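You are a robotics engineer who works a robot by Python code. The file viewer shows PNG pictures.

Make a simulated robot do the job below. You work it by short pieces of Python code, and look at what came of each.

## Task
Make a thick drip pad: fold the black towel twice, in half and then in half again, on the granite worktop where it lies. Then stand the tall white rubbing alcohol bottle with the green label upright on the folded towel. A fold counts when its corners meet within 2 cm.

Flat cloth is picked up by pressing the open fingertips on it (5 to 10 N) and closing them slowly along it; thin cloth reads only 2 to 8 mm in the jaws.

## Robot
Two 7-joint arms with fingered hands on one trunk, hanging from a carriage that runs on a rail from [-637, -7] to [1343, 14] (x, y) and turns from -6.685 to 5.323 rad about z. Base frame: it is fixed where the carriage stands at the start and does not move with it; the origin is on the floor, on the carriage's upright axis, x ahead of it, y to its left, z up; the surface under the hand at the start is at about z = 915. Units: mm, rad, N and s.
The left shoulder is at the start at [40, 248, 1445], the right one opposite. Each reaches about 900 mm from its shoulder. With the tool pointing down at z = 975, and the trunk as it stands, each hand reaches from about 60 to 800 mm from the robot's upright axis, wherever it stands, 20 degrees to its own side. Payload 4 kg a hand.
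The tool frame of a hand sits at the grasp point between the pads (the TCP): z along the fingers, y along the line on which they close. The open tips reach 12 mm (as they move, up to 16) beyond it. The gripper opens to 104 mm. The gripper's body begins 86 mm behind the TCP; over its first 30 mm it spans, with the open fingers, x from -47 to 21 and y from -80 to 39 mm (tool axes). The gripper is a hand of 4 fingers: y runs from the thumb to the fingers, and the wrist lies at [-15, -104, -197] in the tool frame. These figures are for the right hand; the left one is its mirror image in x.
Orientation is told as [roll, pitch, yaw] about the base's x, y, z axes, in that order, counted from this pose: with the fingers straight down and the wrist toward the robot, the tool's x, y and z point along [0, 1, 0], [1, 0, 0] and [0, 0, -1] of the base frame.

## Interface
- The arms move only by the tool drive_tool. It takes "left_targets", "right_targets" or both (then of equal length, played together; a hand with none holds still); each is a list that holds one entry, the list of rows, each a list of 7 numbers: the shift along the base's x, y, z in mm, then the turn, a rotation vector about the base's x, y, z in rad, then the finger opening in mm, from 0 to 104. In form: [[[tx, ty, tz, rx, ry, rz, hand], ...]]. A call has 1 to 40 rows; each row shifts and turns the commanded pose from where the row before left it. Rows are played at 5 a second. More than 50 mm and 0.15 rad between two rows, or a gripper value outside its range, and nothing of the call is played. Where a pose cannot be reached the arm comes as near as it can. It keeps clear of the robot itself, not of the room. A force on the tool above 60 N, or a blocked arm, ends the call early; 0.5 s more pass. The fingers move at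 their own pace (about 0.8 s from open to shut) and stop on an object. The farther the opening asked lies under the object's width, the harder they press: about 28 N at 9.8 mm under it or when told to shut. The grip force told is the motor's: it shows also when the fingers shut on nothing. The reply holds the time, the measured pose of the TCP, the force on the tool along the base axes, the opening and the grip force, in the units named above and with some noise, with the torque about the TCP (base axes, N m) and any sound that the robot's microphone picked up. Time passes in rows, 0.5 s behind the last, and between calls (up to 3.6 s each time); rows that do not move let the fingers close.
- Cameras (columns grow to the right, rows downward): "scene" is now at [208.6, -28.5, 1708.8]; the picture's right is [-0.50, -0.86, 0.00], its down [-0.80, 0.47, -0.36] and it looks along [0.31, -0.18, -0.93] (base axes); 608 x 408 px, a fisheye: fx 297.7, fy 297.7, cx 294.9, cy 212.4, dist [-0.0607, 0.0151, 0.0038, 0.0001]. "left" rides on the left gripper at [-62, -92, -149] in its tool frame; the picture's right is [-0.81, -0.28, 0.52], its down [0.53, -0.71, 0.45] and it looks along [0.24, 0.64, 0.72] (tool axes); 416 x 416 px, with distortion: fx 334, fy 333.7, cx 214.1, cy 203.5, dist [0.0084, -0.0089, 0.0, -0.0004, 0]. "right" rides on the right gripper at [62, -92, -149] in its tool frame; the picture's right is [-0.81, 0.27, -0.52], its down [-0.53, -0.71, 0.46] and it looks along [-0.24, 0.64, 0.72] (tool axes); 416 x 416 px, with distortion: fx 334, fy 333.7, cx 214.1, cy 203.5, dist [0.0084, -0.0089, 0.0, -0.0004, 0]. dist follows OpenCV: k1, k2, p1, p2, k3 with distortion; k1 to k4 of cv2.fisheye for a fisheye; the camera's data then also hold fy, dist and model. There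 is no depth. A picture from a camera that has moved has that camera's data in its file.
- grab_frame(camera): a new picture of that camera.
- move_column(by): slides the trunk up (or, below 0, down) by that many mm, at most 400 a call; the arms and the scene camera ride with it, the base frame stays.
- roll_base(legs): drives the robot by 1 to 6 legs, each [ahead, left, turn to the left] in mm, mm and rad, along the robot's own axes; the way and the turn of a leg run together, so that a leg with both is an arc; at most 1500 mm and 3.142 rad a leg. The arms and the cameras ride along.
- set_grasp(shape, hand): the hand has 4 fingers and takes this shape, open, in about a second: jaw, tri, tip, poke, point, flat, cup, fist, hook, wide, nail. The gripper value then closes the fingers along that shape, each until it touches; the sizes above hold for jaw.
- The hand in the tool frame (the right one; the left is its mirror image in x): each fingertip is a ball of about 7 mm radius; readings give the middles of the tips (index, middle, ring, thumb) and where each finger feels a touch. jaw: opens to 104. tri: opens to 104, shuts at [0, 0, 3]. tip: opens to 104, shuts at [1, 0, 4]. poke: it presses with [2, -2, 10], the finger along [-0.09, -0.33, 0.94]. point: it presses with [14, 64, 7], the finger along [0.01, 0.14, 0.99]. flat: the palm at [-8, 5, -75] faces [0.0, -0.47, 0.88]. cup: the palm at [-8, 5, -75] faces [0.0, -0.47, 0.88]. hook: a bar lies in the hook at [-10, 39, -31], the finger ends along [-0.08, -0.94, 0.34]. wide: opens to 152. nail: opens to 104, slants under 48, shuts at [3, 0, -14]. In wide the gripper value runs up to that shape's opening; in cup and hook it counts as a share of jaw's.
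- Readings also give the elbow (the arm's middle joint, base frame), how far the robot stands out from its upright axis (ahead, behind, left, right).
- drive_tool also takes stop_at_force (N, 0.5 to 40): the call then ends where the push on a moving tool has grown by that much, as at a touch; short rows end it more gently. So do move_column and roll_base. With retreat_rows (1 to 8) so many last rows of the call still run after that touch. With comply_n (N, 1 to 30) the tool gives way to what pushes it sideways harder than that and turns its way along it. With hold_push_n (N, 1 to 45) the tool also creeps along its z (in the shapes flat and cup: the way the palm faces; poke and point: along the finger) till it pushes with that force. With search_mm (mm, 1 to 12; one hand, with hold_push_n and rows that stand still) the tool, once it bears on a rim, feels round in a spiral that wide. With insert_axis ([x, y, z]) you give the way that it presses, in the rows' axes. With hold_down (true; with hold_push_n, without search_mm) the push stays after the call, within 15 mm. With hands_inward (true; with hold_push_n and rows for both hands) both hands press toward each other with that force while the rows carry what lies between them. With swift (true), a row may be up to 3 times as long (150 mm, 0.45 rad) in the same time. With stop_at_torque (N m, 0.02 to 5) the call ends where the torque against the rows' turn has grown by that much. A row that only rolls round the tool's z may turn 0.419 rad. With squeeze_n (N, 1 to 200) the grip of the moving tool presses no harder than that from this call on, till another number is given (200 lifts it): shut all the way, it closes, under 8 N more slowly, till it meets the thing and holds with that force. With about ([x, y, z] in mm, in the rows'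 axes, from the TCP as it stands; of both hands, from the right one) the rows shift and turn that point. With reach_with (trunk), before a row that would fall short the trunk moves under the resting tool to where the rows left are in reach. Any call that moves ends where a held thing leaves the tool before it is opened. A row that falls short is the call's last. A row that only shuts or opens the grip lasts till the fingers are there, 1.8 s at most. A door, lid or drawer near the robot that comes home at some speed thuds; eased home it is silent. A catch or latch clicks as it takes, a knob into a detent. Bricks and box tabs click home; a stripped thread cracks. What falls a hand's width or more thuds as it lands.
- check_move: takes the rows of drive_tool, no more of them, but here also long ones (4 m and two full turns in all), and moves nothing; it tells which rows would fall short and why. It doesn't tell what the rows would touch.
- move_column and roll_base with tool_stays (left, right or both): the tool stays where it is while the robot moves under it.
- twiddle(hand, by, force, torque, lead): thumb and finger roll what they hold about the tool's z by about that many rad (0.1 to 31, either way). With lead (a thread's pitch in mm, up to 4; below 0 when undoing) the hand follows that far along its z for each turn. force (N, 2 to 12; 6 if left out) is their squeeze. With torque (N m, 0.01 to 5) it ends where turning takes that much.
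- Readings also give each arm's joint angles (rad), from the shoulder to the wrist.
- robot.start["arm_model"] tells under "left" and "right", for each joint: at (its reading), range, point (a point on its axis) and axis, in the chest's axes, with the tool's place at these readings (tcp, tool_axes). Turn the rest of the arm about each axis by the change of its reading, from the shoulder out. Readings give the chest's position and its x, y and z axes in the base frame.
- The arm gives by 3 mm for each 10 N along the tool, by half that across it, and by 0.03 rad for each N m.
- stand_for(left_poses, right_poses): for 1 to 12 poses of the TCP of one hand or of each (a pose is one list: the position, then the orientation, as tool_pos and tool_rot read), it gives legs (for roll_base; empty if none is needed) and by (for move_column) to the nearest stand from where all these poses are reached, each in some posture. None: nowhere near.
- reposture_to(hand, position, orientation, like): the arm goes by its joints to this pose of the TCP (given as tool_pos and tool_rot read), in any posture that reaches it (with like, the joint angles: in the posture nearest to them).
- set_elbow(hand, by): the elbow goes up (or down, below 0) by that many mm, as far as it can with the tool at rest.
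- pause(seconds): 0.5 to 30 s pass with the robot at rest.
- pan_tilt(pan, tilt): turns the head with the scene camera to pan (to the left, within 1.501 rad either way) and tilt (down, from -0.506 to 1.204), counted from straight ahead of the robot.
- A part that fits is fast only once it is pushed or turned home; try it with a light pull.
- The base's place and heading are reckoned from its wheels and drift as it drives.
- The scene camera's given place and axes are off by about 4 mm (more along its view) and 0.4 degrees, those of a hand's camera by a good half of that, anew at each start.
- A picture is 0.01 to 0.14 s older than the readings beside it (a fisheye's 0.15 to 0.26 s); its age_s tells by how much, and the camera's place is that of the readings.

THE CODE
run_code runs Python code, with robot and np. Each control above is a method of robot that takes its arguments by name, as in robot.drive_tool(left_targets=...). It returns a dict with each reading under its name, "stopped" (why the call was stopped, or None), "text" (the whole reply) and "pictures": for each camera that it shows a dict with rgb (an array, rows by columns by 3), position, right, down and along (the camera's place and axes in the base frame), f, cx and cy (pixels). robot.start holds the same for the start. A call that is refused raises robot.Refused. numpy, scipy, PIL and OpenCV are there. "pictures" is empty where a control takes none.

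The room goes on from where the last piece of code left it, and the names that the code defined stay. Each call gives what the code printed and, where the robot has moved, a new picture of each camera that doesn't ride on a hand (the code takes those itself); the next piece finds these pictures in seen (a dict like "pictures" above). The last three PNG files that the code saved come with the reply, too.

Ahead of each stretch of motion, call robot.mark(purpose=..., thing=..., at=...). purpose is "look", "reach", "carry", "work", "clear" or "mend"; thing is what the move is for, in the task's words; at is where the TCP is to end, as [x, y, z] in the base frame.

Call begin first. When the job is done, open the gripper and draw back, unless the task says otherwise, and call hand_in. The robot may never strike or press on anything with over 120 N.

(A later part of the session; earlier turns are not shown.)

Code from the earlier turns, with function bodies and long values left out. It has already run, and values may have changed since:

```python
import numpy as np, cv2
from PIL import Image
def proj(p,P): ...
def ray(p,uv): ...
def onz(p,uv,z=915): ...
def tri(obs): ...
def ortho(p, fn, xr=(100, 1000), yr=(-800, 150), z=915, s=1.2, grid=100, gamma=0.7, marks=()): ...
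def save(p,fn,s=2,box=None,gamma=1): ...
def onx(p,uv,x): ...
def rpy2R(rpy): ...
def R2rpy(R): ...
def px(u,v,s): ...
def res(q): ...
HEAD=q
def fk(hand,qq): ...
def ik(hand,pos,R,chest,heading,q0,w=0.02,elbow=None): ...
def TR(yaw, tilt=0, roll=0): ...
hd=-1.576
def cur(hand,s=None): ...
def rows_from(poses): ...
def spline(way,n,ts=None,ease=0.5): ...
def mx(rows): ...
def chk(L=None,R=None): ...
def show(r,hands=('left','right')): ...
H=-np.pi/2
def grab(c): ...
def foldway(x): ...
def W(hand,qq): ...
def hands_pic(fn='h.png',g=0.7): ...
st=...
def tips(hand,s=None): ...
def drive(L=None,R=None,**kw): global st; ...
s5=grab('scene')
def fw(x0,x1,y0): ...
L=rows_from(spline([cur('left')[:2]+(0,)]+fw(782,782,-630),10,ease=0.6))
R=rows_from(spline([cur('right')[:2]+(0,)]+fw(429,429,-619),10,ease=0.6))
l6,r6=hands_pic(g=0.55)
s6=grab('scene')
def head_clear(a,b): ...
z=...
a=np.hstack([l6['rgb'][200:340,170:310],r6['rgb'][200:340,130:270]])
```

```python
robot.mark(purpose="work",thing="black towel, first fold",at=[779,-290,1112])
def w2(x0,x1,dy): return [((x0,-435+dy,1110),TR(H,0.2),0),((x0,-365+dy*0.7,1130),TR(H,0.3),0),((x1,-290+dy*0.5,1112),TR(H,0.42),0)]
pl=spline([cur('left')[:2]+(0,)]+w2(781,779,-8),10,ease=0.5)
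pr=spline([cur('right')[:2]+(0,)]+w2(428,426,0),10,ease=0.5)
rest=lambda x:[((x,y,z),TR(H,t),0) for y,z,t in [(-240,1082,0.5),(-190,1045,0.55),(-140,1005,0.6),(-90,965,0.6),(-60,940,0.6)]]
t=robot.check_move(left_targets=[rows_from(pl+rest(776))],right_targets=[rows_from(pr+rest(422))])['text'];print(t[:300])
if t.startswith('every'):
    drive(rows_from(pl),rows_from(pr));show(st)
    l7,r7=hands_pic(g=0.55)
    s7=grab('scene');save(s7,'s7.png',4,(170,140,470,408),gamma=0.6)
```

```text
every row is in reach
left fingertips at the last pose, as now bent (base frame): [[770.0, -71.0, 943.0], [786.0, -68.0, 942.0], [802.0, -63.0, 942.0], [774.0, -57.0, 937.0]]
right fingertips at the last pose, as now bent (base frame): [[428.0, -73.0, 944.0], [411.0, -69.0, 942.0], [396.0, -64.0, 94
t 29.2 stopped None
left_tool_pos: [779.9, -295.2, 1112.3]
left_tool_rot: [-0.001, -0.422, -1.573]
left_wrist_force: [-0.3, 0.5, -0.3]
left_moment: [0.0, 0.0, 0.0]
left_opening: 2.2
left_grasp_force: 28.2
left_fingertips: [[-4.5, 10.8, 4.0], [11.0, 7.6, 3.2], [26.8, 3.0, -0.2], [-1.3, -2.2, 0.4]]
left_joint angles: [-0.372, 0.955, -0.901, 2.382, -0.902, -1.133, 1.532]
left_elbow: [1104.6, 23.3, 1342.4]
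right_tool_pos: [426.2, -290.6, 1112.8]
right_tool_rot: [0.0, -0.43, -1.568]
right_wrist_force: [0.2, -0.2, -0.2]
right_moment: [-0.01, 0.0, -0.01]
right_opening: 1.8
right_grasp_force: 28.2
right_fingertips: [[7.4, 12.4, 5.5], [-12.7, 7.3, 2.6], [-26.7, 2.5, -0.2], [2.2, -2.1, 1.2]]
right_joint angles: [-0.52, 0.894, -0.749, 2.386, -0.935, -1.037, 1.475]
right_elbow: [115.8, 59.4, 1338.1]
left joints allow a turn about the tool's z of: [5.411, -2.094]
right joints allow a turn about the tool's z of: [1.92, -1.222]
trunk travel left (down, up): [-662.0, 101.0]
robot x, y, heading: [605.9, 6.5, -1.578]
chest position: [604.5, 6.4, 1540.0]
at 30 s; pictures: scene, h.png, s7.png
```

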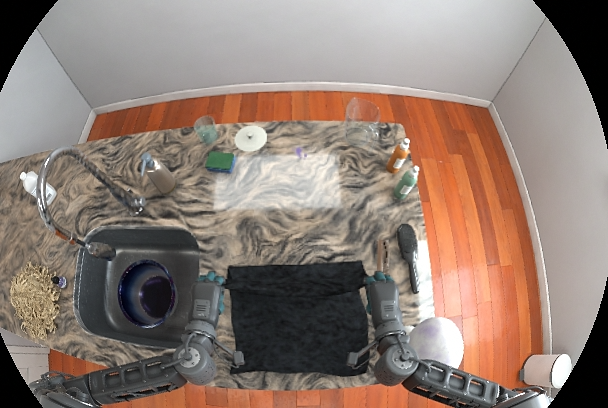

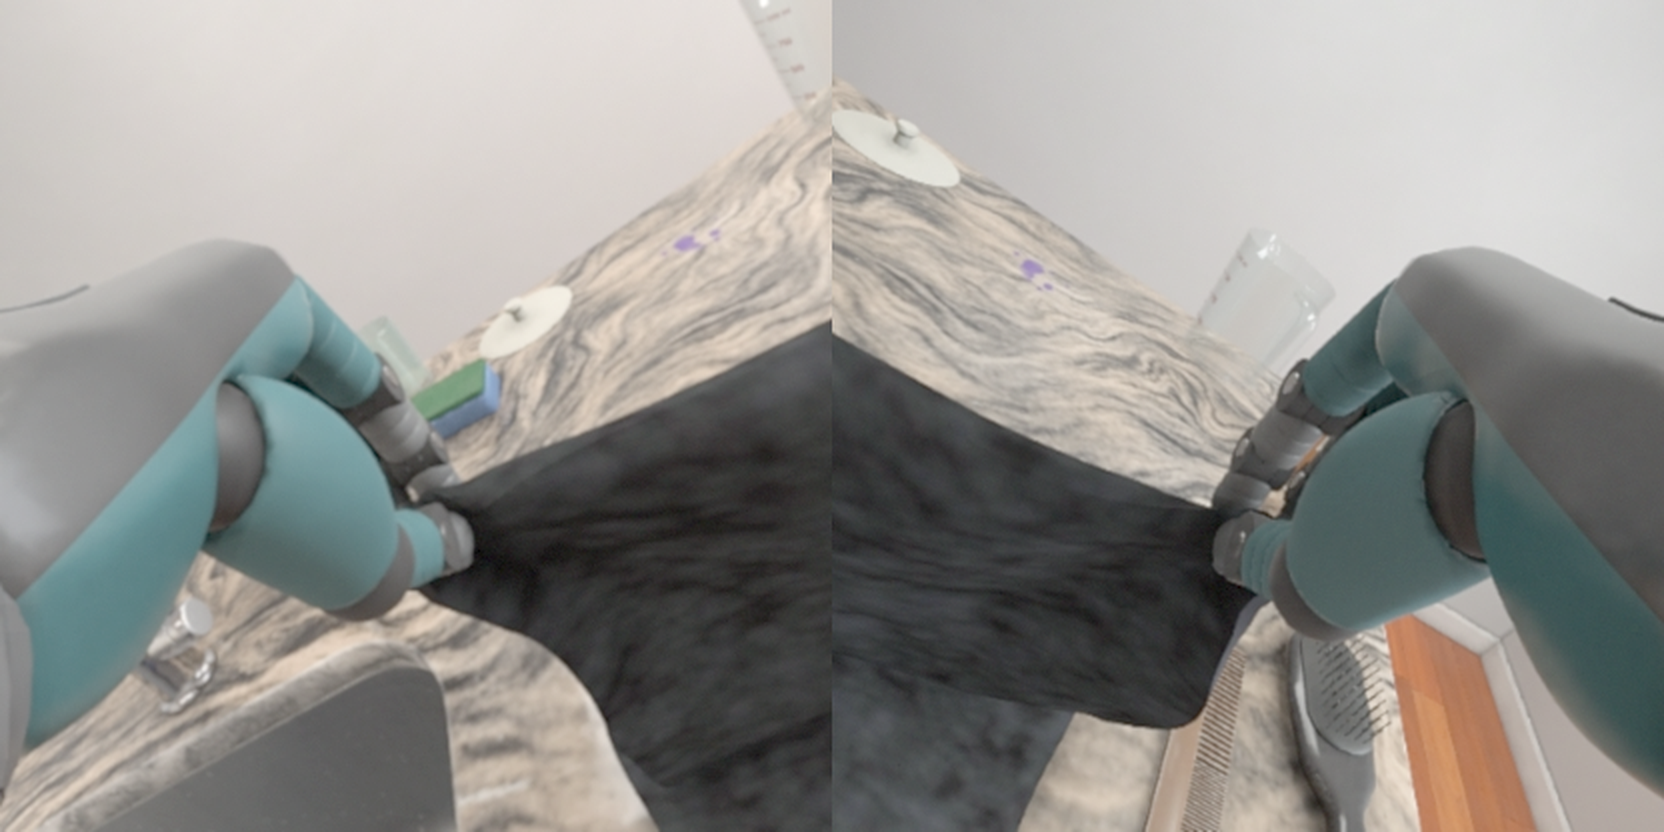

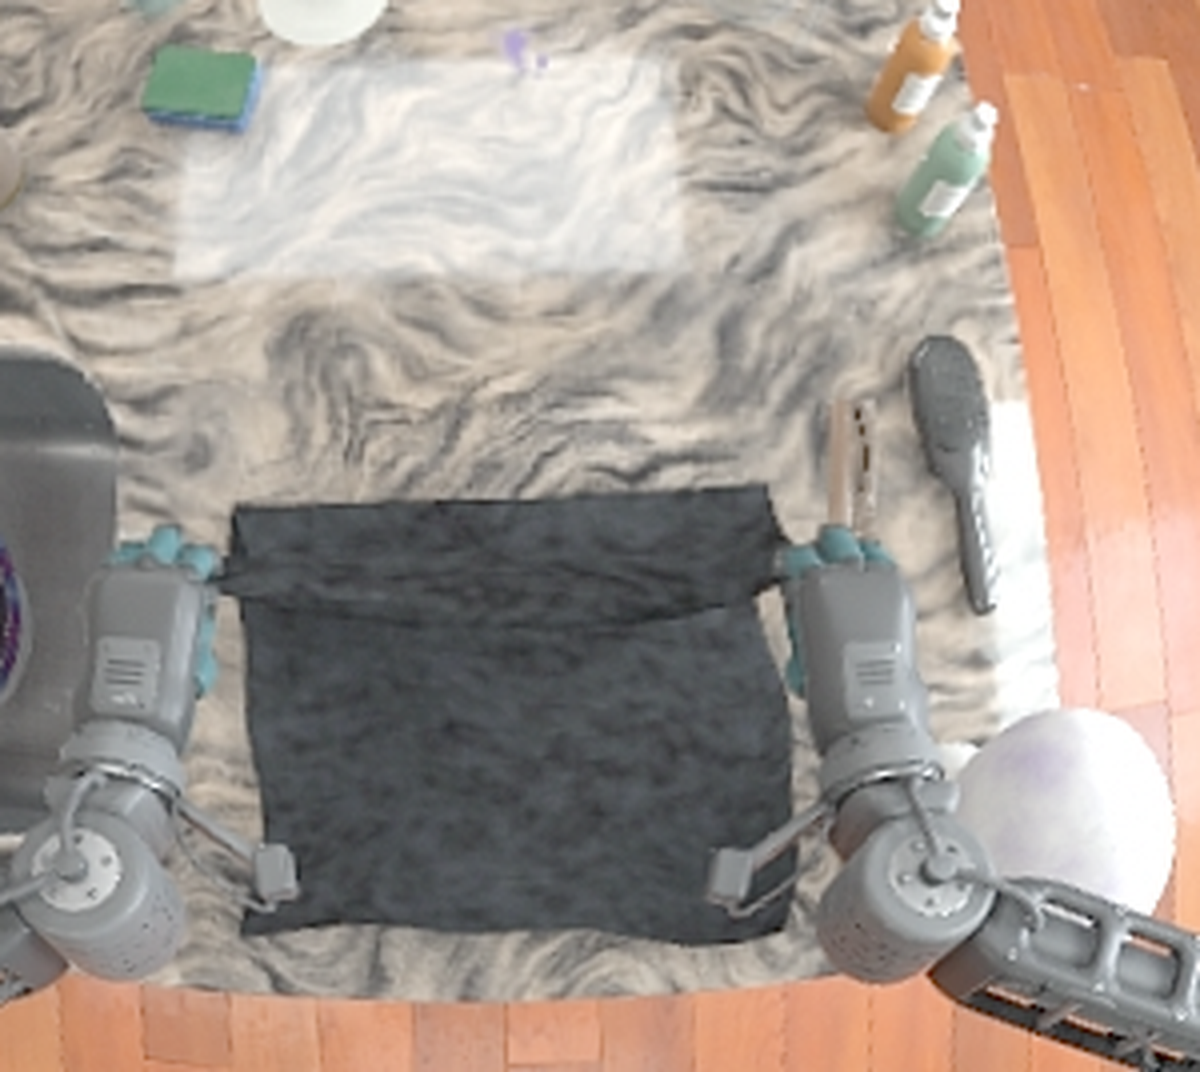

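```python
robot.mark(purpose="work",thing="black towel, first fold",at=[776,-90,965])
def w3(x0,x1): return [((x0,-235,1078),TR(H,0.5),0),((x1,-150,1012),TR(H,0.58),0),((x1,-90,965),TR(H,0.6),0)]
pl=spline([cur('left')[:2]+(0,)]+w3(778,776),12,ease=0.6)
pr=spline([cur('right')[:2]+(0,)]+w3(425,422),12,ease=0.6)
drive(rows_from(pl),rows_from(pr));show(st)
l8,r8=hands_pic(g=0.55)
s8=grab('scene');save(s8,'s8.png',6,(190,240,420,408),gamma=0.6)
ortho(s8,'o8.png',xr=(300,900),yr=(-450,80),z=918,s=1.8,grid=50,gamma=0.55)
```

```text
t 33.3 stopped None
left_tool_pos: [774.4, -87.2, 964.7]
left_tool_rot: [0.0, -0.598, -1.564]
left_wrist_force: [-0.3, 0.7, 0.4]
left_moment: [-0.02, -0.01, 0.01]
left_opening: 1.9
left_grasp_force: 27.6
left_fingertips: [[-4.5, 10.8, 4.0], [11.0, 7.6, 3.2], [26.8, 3.0, -0.2], [-1.3, -2.2, 0.4]]
left_joint angles: [-0.586, 0.71, -1.196, 1.688, -1.738, -1.356, 2.222]
left_elbow: [1043.2, 100.4, 1315.4]
right_tool_pos: [422.5, -90.0, 963.8]
right_tool_rot: [-0.003, -0.593, -1.565]
right_wrist_force: [0.6, 0.4, 0.4]
right_moment: [0.01, 0.0, 0.01]
right_opening: 1.8
right_grasp_force: 27.5
right_fingertips: [[7.4, 12.4, 5.5], [-11.4, 7.8, 2.5], [-26.7, 2.5, -0.2], [2.8, -2.3, -0.2]]
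right_joint angles: [-0.696, 0.707, -1.037, 1.702, -1.822, -1.251, 2.257]
right_elbow: [168.8, 125.9, 1325.6]
left joints allow a turn about the tool's z of: [1.571, -1.92]
right joints allow a turn about the tool's z of: [2.269, -1.571]
trunk travel left (down, up): [-662.0, 101.0]
robot x, y, heading: [605.9, 6.5, -1.578]
chest position: [604.4, 6.5, 1539.4]
at 33 s; pictures: scene, h.png, s8.png, o8.png
```

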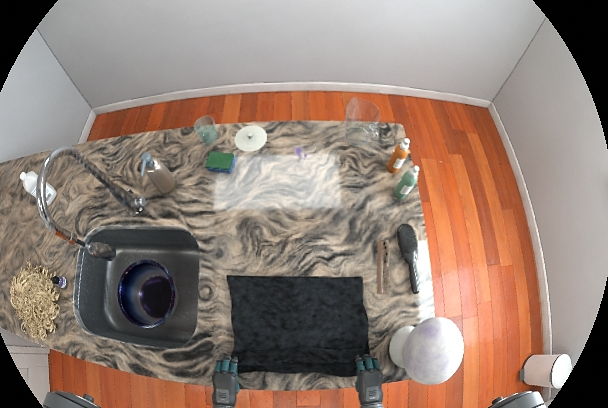

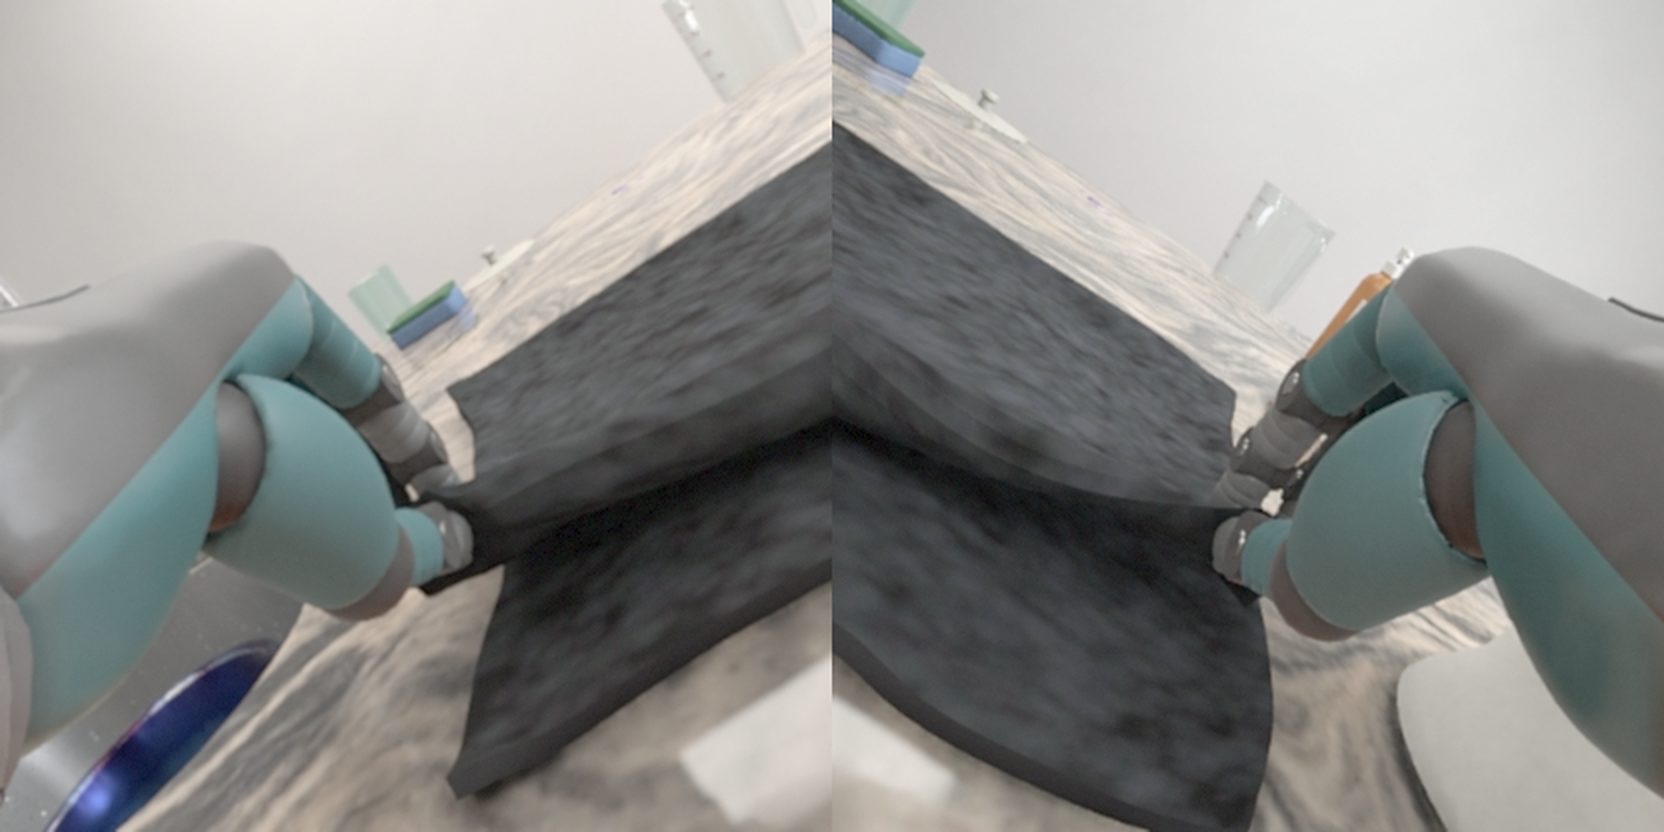

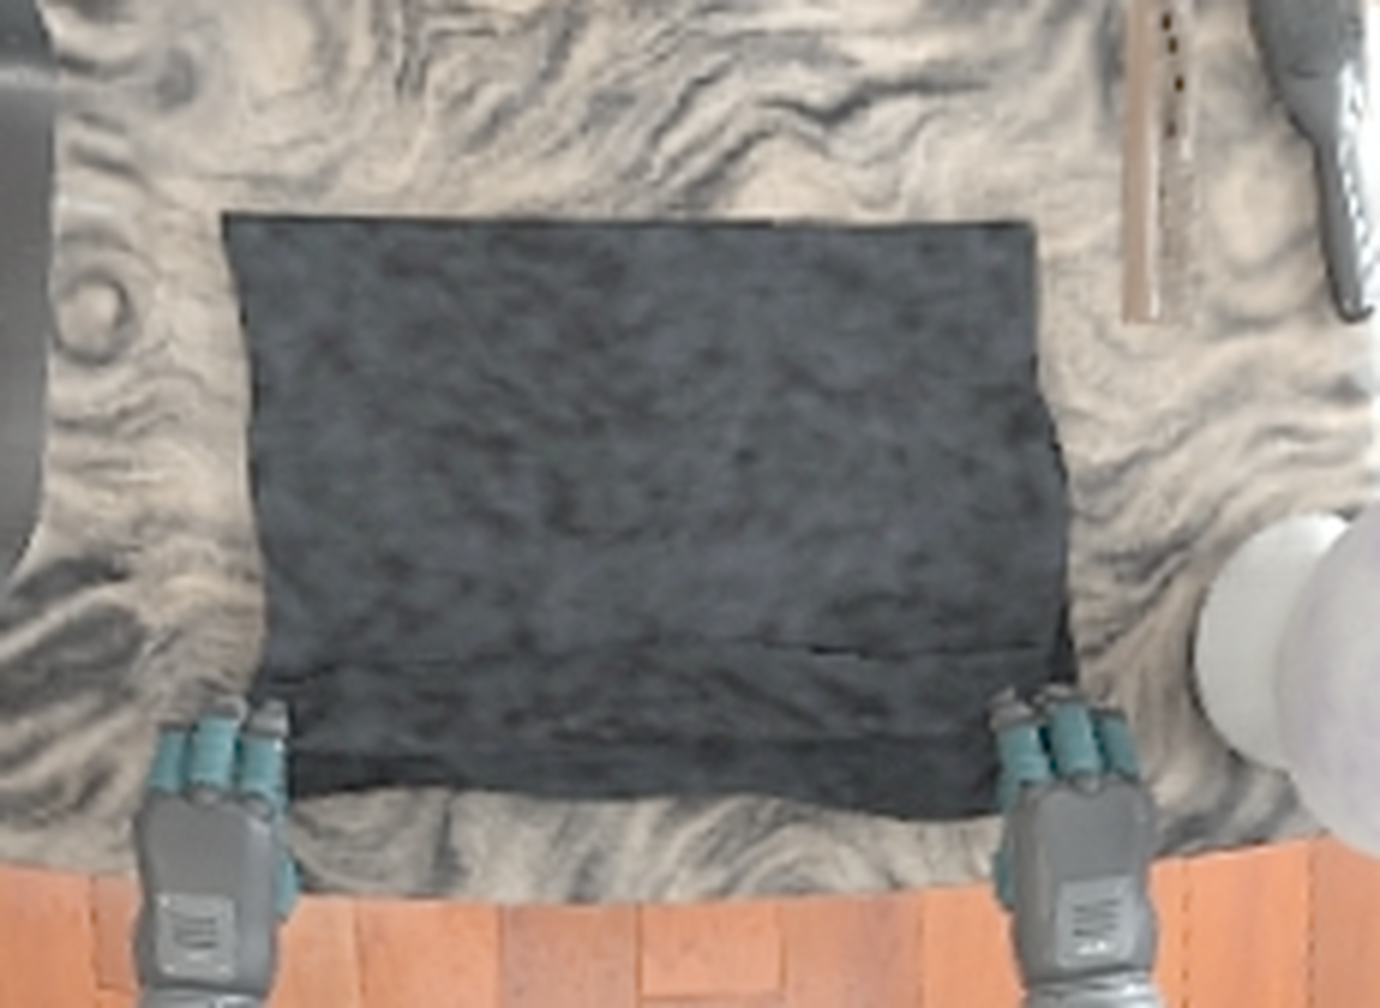

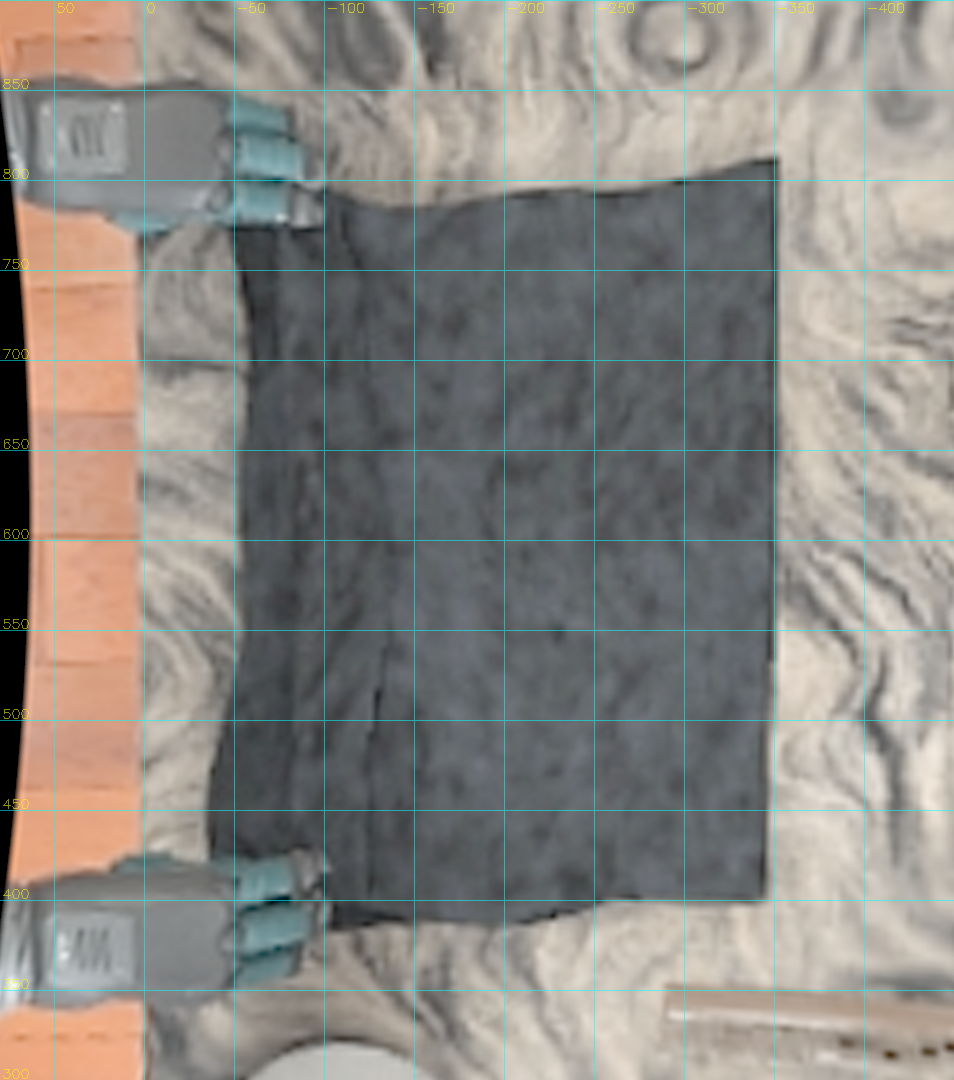

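```python
print('B',onz(l8,[px(447,777,2)],919),onz(l8,[px(459,798,2)],915))
def s8px(u,v): a,b=px(u,v,6);return (190+a,240+b)
print('crease L',tri([(l8,px(447,388,2)),(s8,s8px(222,212))]))
print('crease R',tri([(r8,px(1233-832,390,2)),(s8,s8px(1032,222))]))
def enh(p,fn,box,s,lo=15,hi=90):
    a=p['rgb'][box[1]:box[3],box[0]:box[2]].astype(float)
    a=np.clip((a-lo)/(hi-lo),0,1)**0.8*255
    im=Image.fromarray(a.astype(np.uint8));im.resize((int(im.width*s),int(im.height*s)),Image.BICUBIC).save(fn)
def avg(c,n=8):
    ps=[grab(c) for _ in range(n)];p=dict(ps[-1]);p['rgb']=np.mean([q['rgb'] for q in ps],0).round().astype(np.uint8);return p
l8=avg('left');r8=avg('right');s8=avg('scene')
enh(l8,'zl.png',(170,120,416,416),4,0,70);enh(r8,'zr.png',(0,120,246,416),4,0,70);enh(s8,'zs.png',(205,260,395,400),8,5,70)
```

```text
B [[800.89211398 -59.5465993  919.        ]] [[799.80154573 -55.8262607  915.        ]]
crease L (array([ 805.88892397, -349.67426547,  934.9164365 ]), [array([-1.5,  0.7]), array([ 0.7, -0.1])])
crease R (array([ 400.89126533, -342.75053355,  928.6232461 ]), [array([-0.7, -0.3]), array([0.3, 0. ])])
at 33 s; pictures: zl.png, zr.png, zs.png
```

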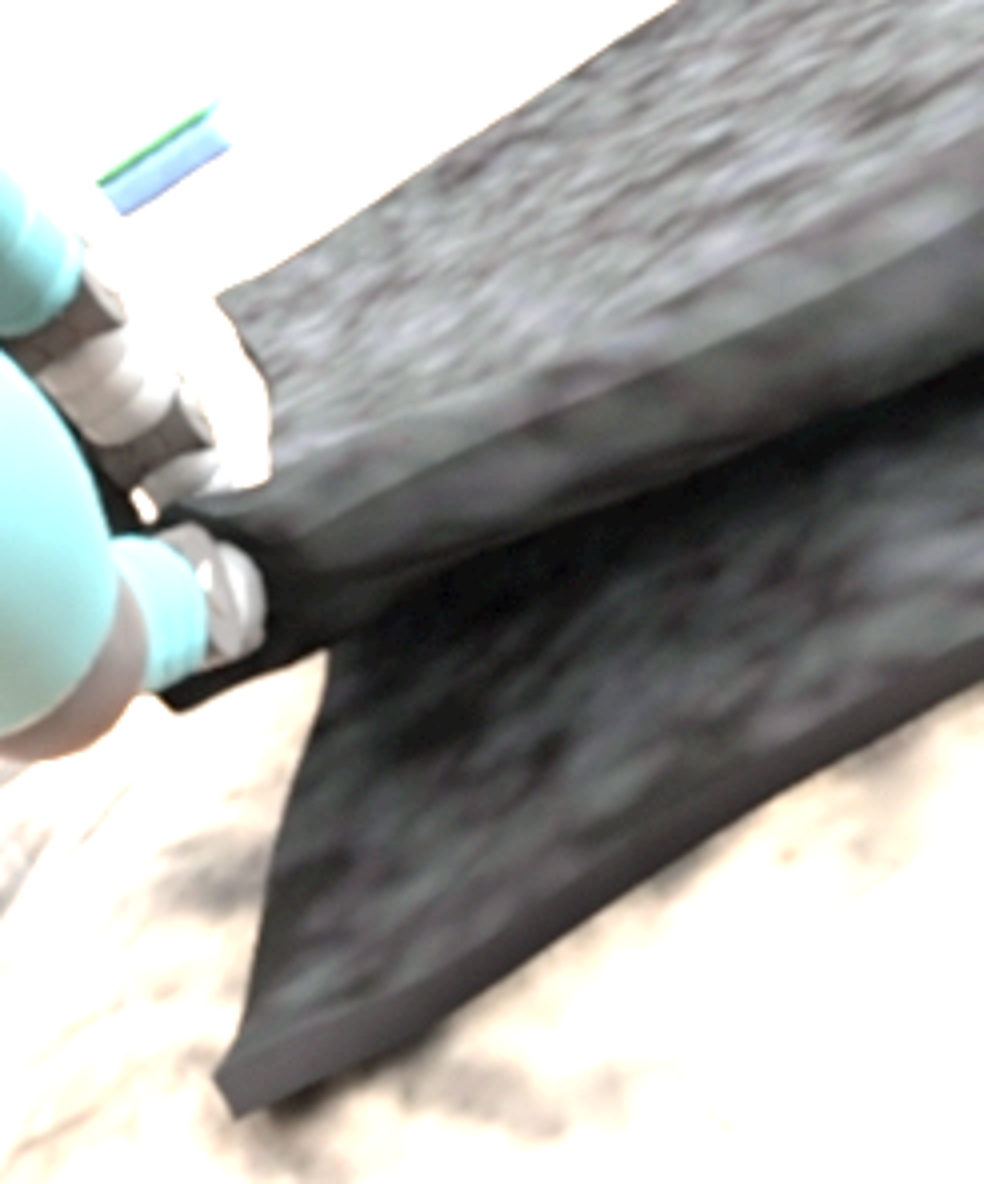

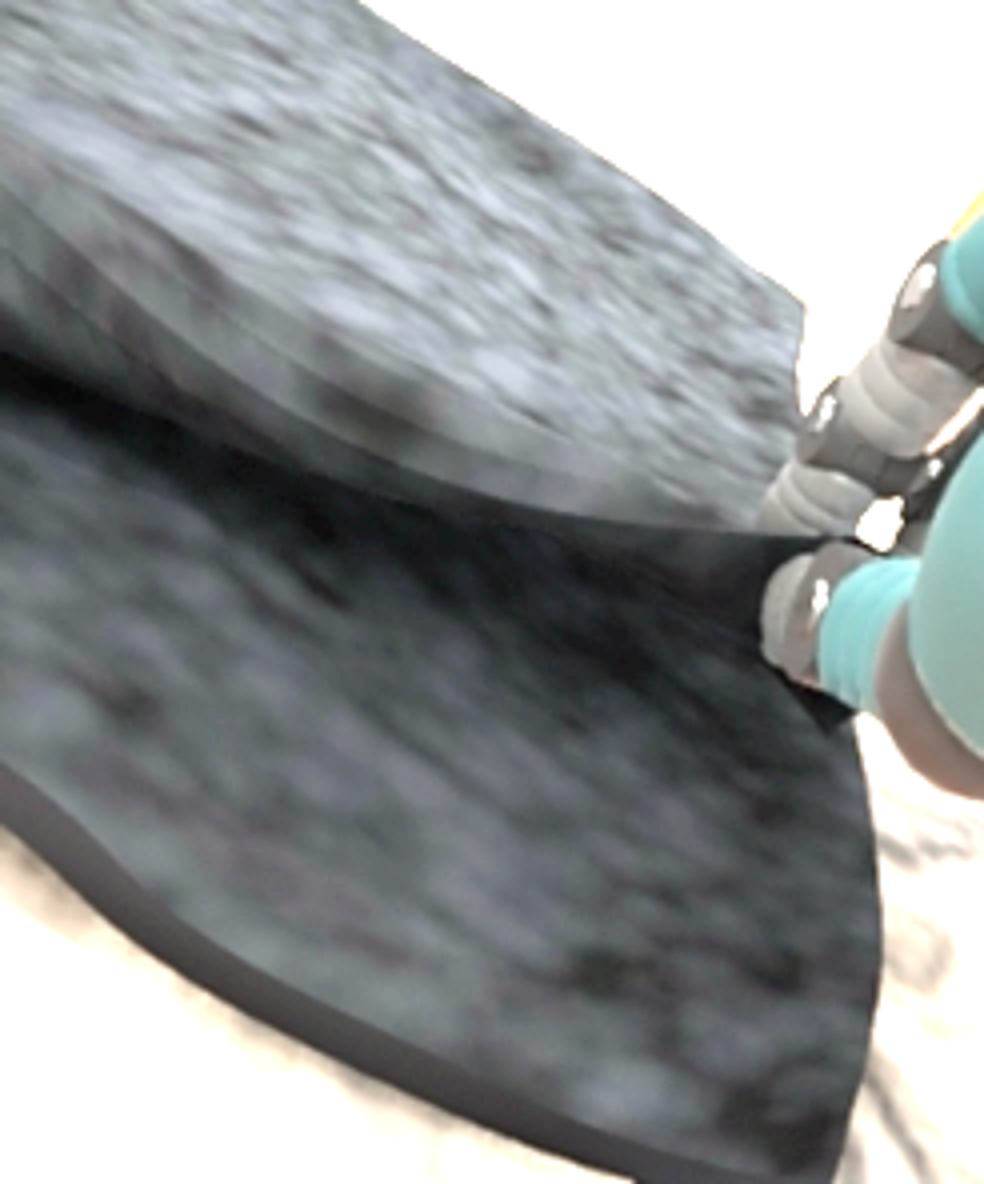

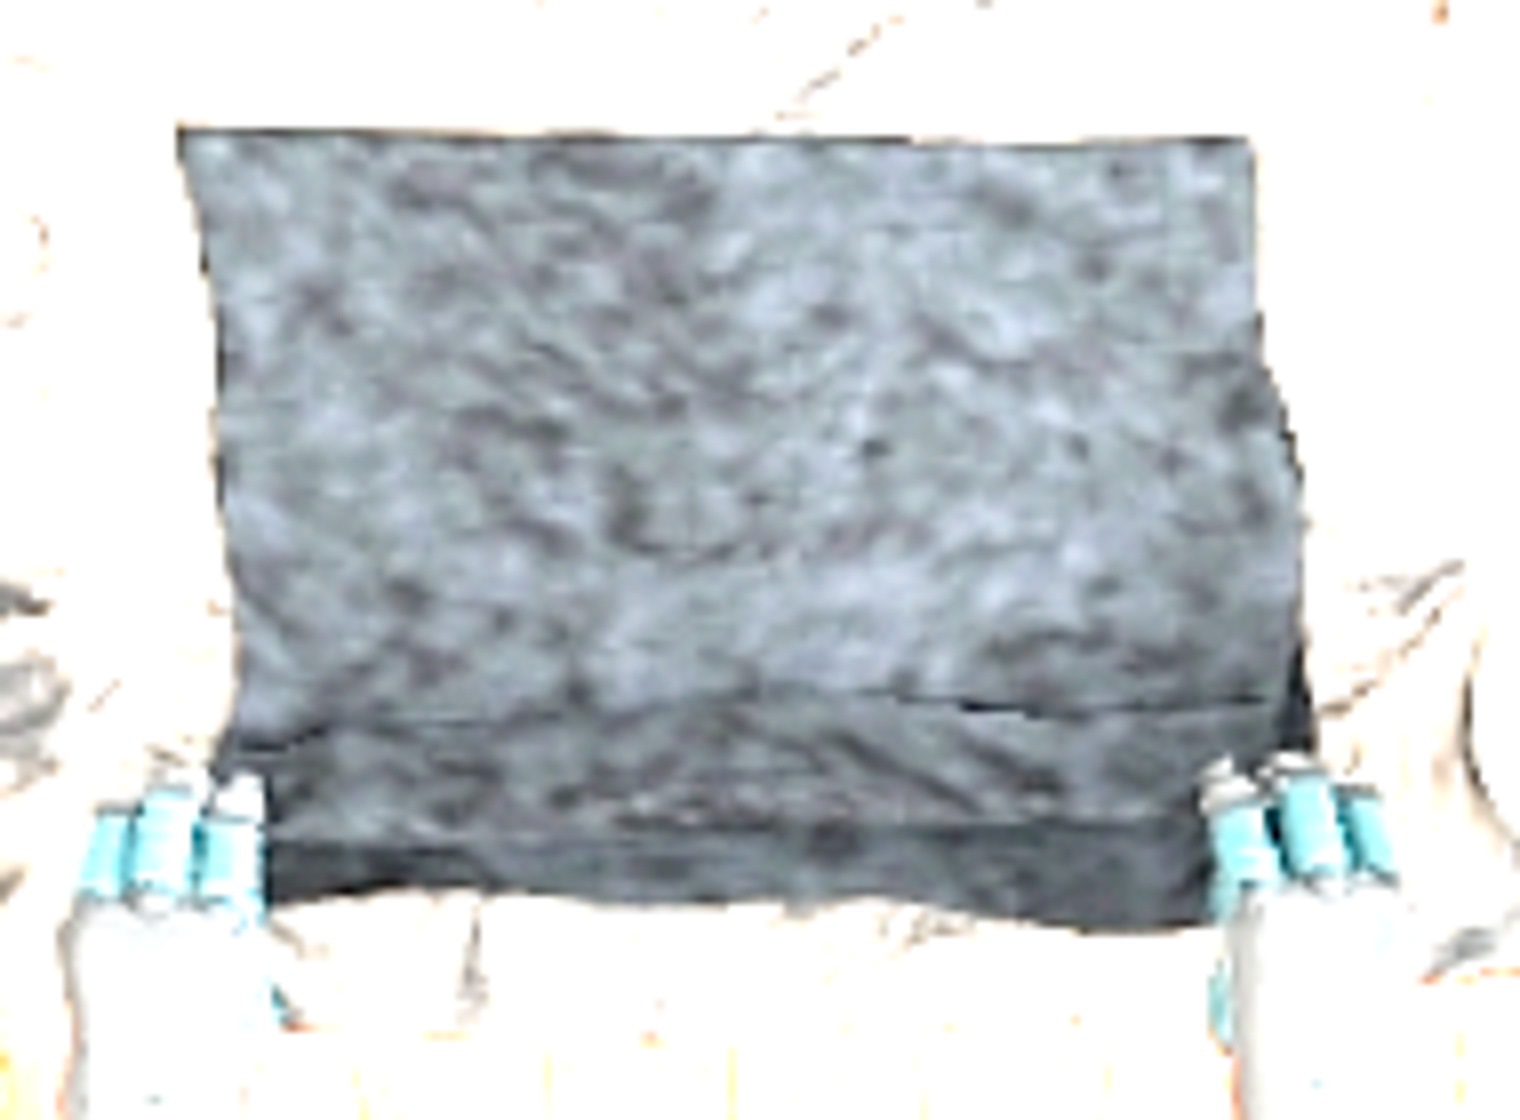

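```python
def back(x,dy): return [((x,-170+dy,1045),TR(H,0.56),0),((x,-270+dy,1112),TR(H,0.45),0),((x,-380+dy,1150),TR(H,0.3),0),((x,-500+dy,1168),TR(H,0.22),0)]
pl=spline([cur('left')[:2]+(0,)]+back(778,-4),16,ease=0.5)
pr=spline([cur('right')[:2]+(0,)]+back(425,0),16,ease=0.5)
fwd=lambda x:[((x,y,z),TR(H,t),0) for y,z,t in [(-430,1140,0.25),(-360,1122,0.32),(-290,1098,0.42),(-200,1030,0.5),(-125,962,0.55)]]
L=rows_from(pl);R=rows_from(pr);print(mx(L),mx(R))
t=robot.check_move(left_targets=[rows_from(pl+fwd(776))],right_targets=[rows_from(pr+fwd(422))])['text'];print(t[:300])
if t.startswith('every'):
    robot.mark(purpose="mend",thing="black towel, reset the first crease",at=[778,-504,1168])
    drive(L,R);show(st)
    l9,r9=hands_pic(g=0.5)
    s9=avg('scene');enh(s9,'zs.png',(195,180,405,400),6,5,90)
```

```text
(np.float64(37.9), np.float64(0.049)) (np.float64(37.6), np.float64(0.049))
every row is in reach
left fingertips at the last pose, as now bent (base frame): [[771.0, -138.0, 964.0], [787.0, -135.0, 963.0], [803.0, -129.0, 964.0], [775.0, -124.0, 960.0]]
right fingertips at the last pose, as now bent (base frame): [[429.0, -138.0, 965.0], [411.0, -134.0, 964.0], [395.0, -12
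t 37.1 stopped None
left_tool_pos: [778.0, -505.0, 1167.4]
left_tool_rot: [0.001, -0.222, -1.575]
left_wrist_force: [0.3, -0.6, -1.1]
left_moment: [0.0, -0.03, 0.0]
left_opening: 1.9
left_grasp_force: 27.5
left_fingertips: [[-4.5, 10.8, 4.0], [11.0, 7.6, 3.2], [26.8, 3.0, -0.2], [-1.3, -2.2, 0.4]]
left_joint angles: [0.26, 0.726, -0.719, 2.11, 0.037, -1.203, 0.962]
left_elbow: [1052.2, -123.3, 1297.6]
right_tool_pos: [424.7, -500.3, 1168.6]
right_tool_rot: [-0.004, -0.229, -1.576]
right_wrist_force: [-0.5, -1.1, -1.0]
right_moment: [-0.02, -0.02, 0.0]
right_opening: 1.7
right_grasp_force: 27.8
right_fingertips: [[7.2, 10.8, 4.4], [-10.8, 6.1, 2.3], [-26.7, 2.5, -0.2], [2.5, -1.7, 0.4]]
right_joint angles: [0.183, 0.675, -0.632, 2.122, 0.012, -1.196, 0.883]
right_elbow: [164.3, -104.5, 1284.9]
left joints allow a turn about the tool's z of: [4.189, -1.571]
right joints allow a turn about the tool's z of: [1.571, -4.189]
trunk travel left (down, up): [-662.0, 101.0]
robot x, y, heading: [605.9, 6.5, -1.578]
chest position: [604.4, 6.7, 1539.5]
at 39 s; pictures: scene, h.png, zs.png
```

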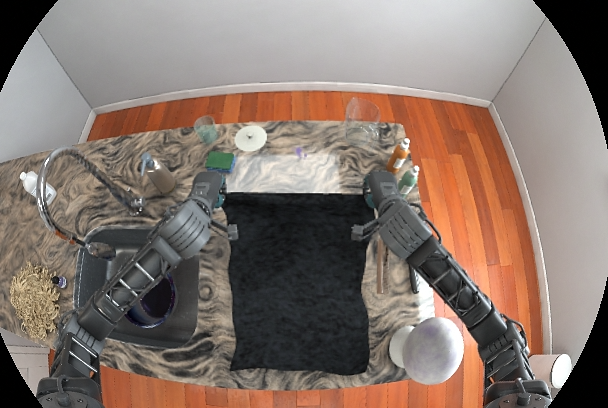

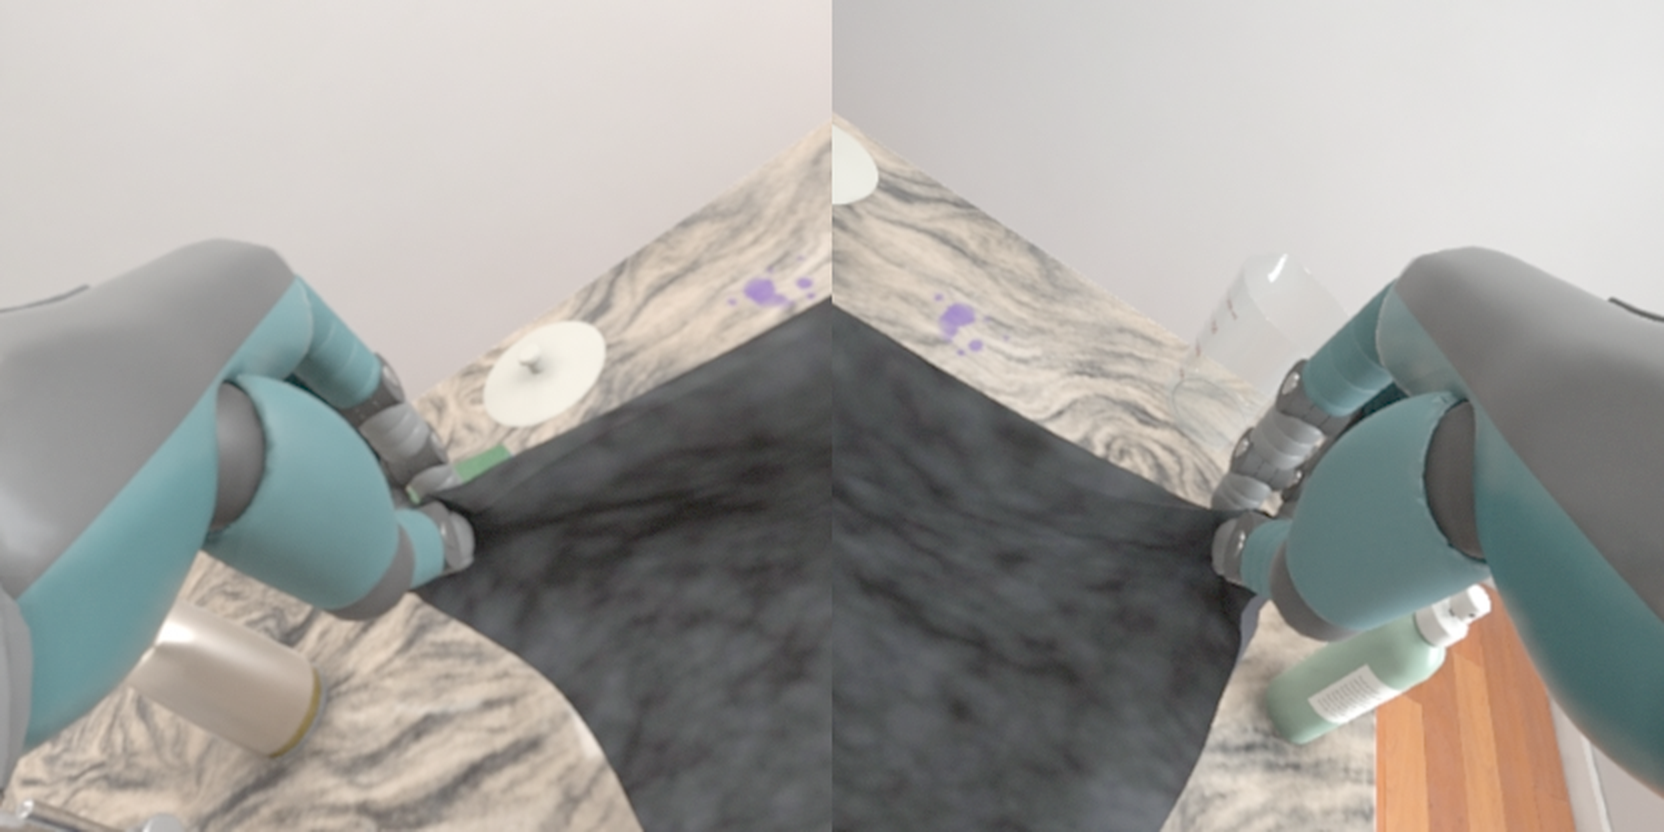

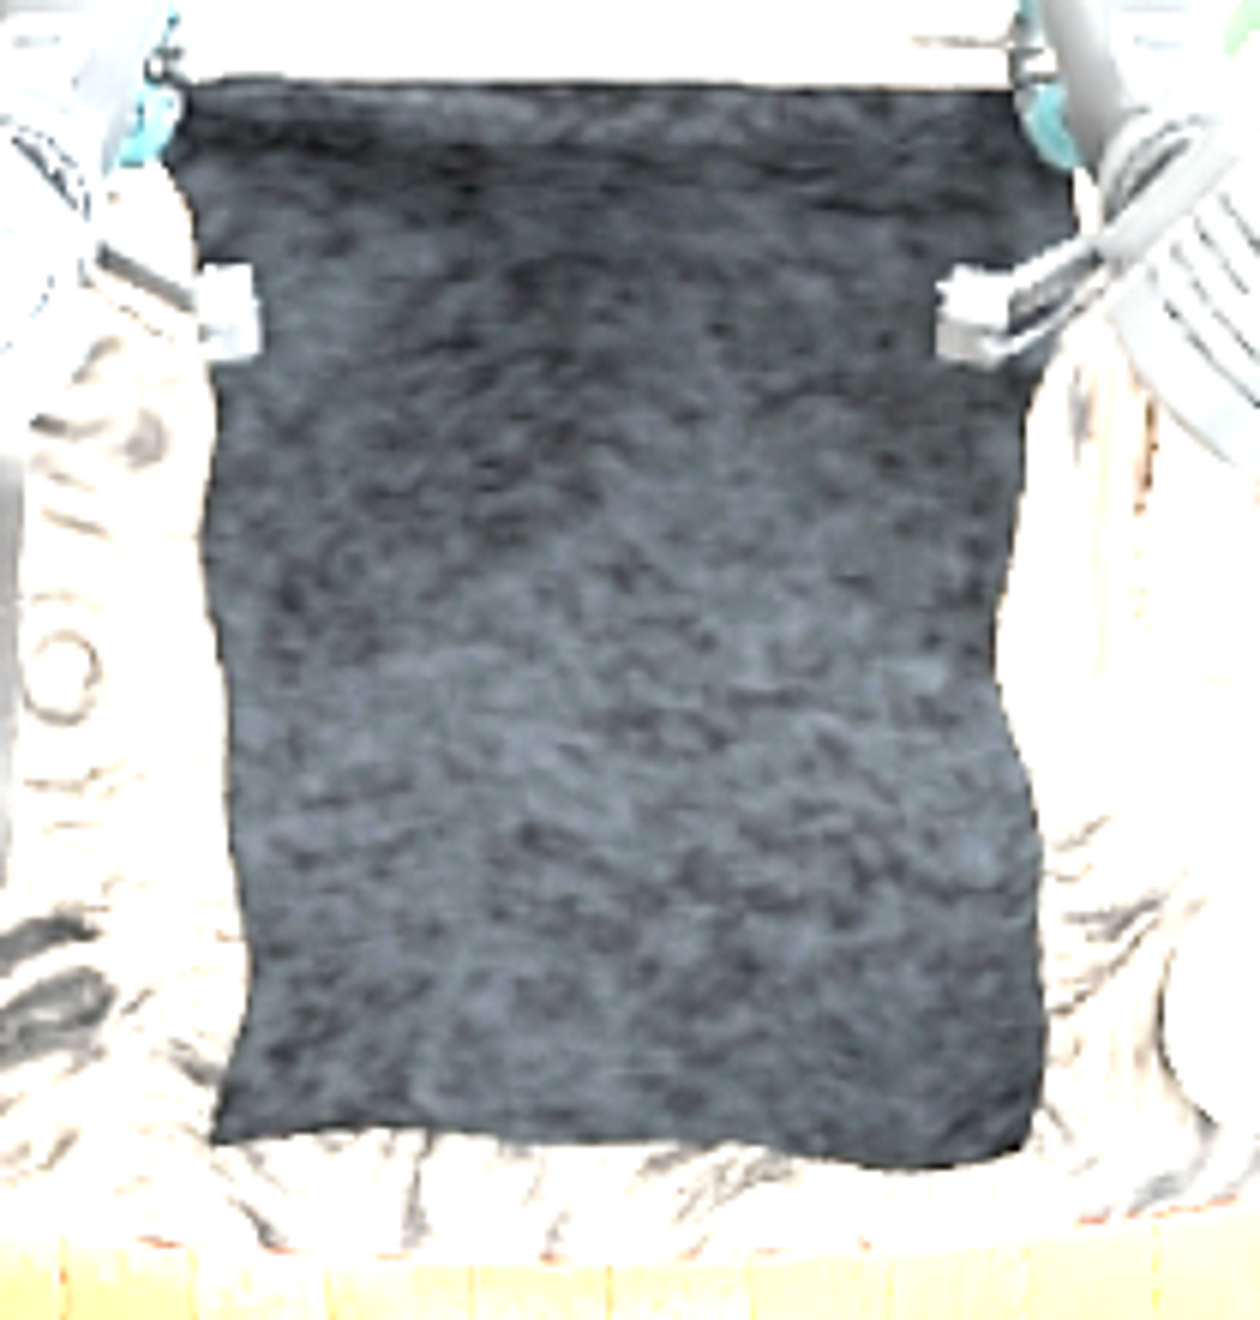

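```python
ortho(s9,'o9.png',xr=(340,860),yr=(-400,40),z=918,s=2.4,grid=20,gamma=0.55)
ortho(s8,'o8.png',xr=(340,860),yr=(-400,40),z=918,s=2.4,grid=20,gamma=0.55)
a=ortho(s8,None,xr=(680,900),yr=(-200,20),z=915,s=3.5,gamma=0.7);b=ortho(l8,None,xr=(680,900),yr=(-200,20),z=915,s=3.5,gamma=0.7)
Image.fromarray(np.hstack([a,b])).save('cmp.png')
```

```text
at 39 s; pictures: o9.png, o8.png, cmp.png
```

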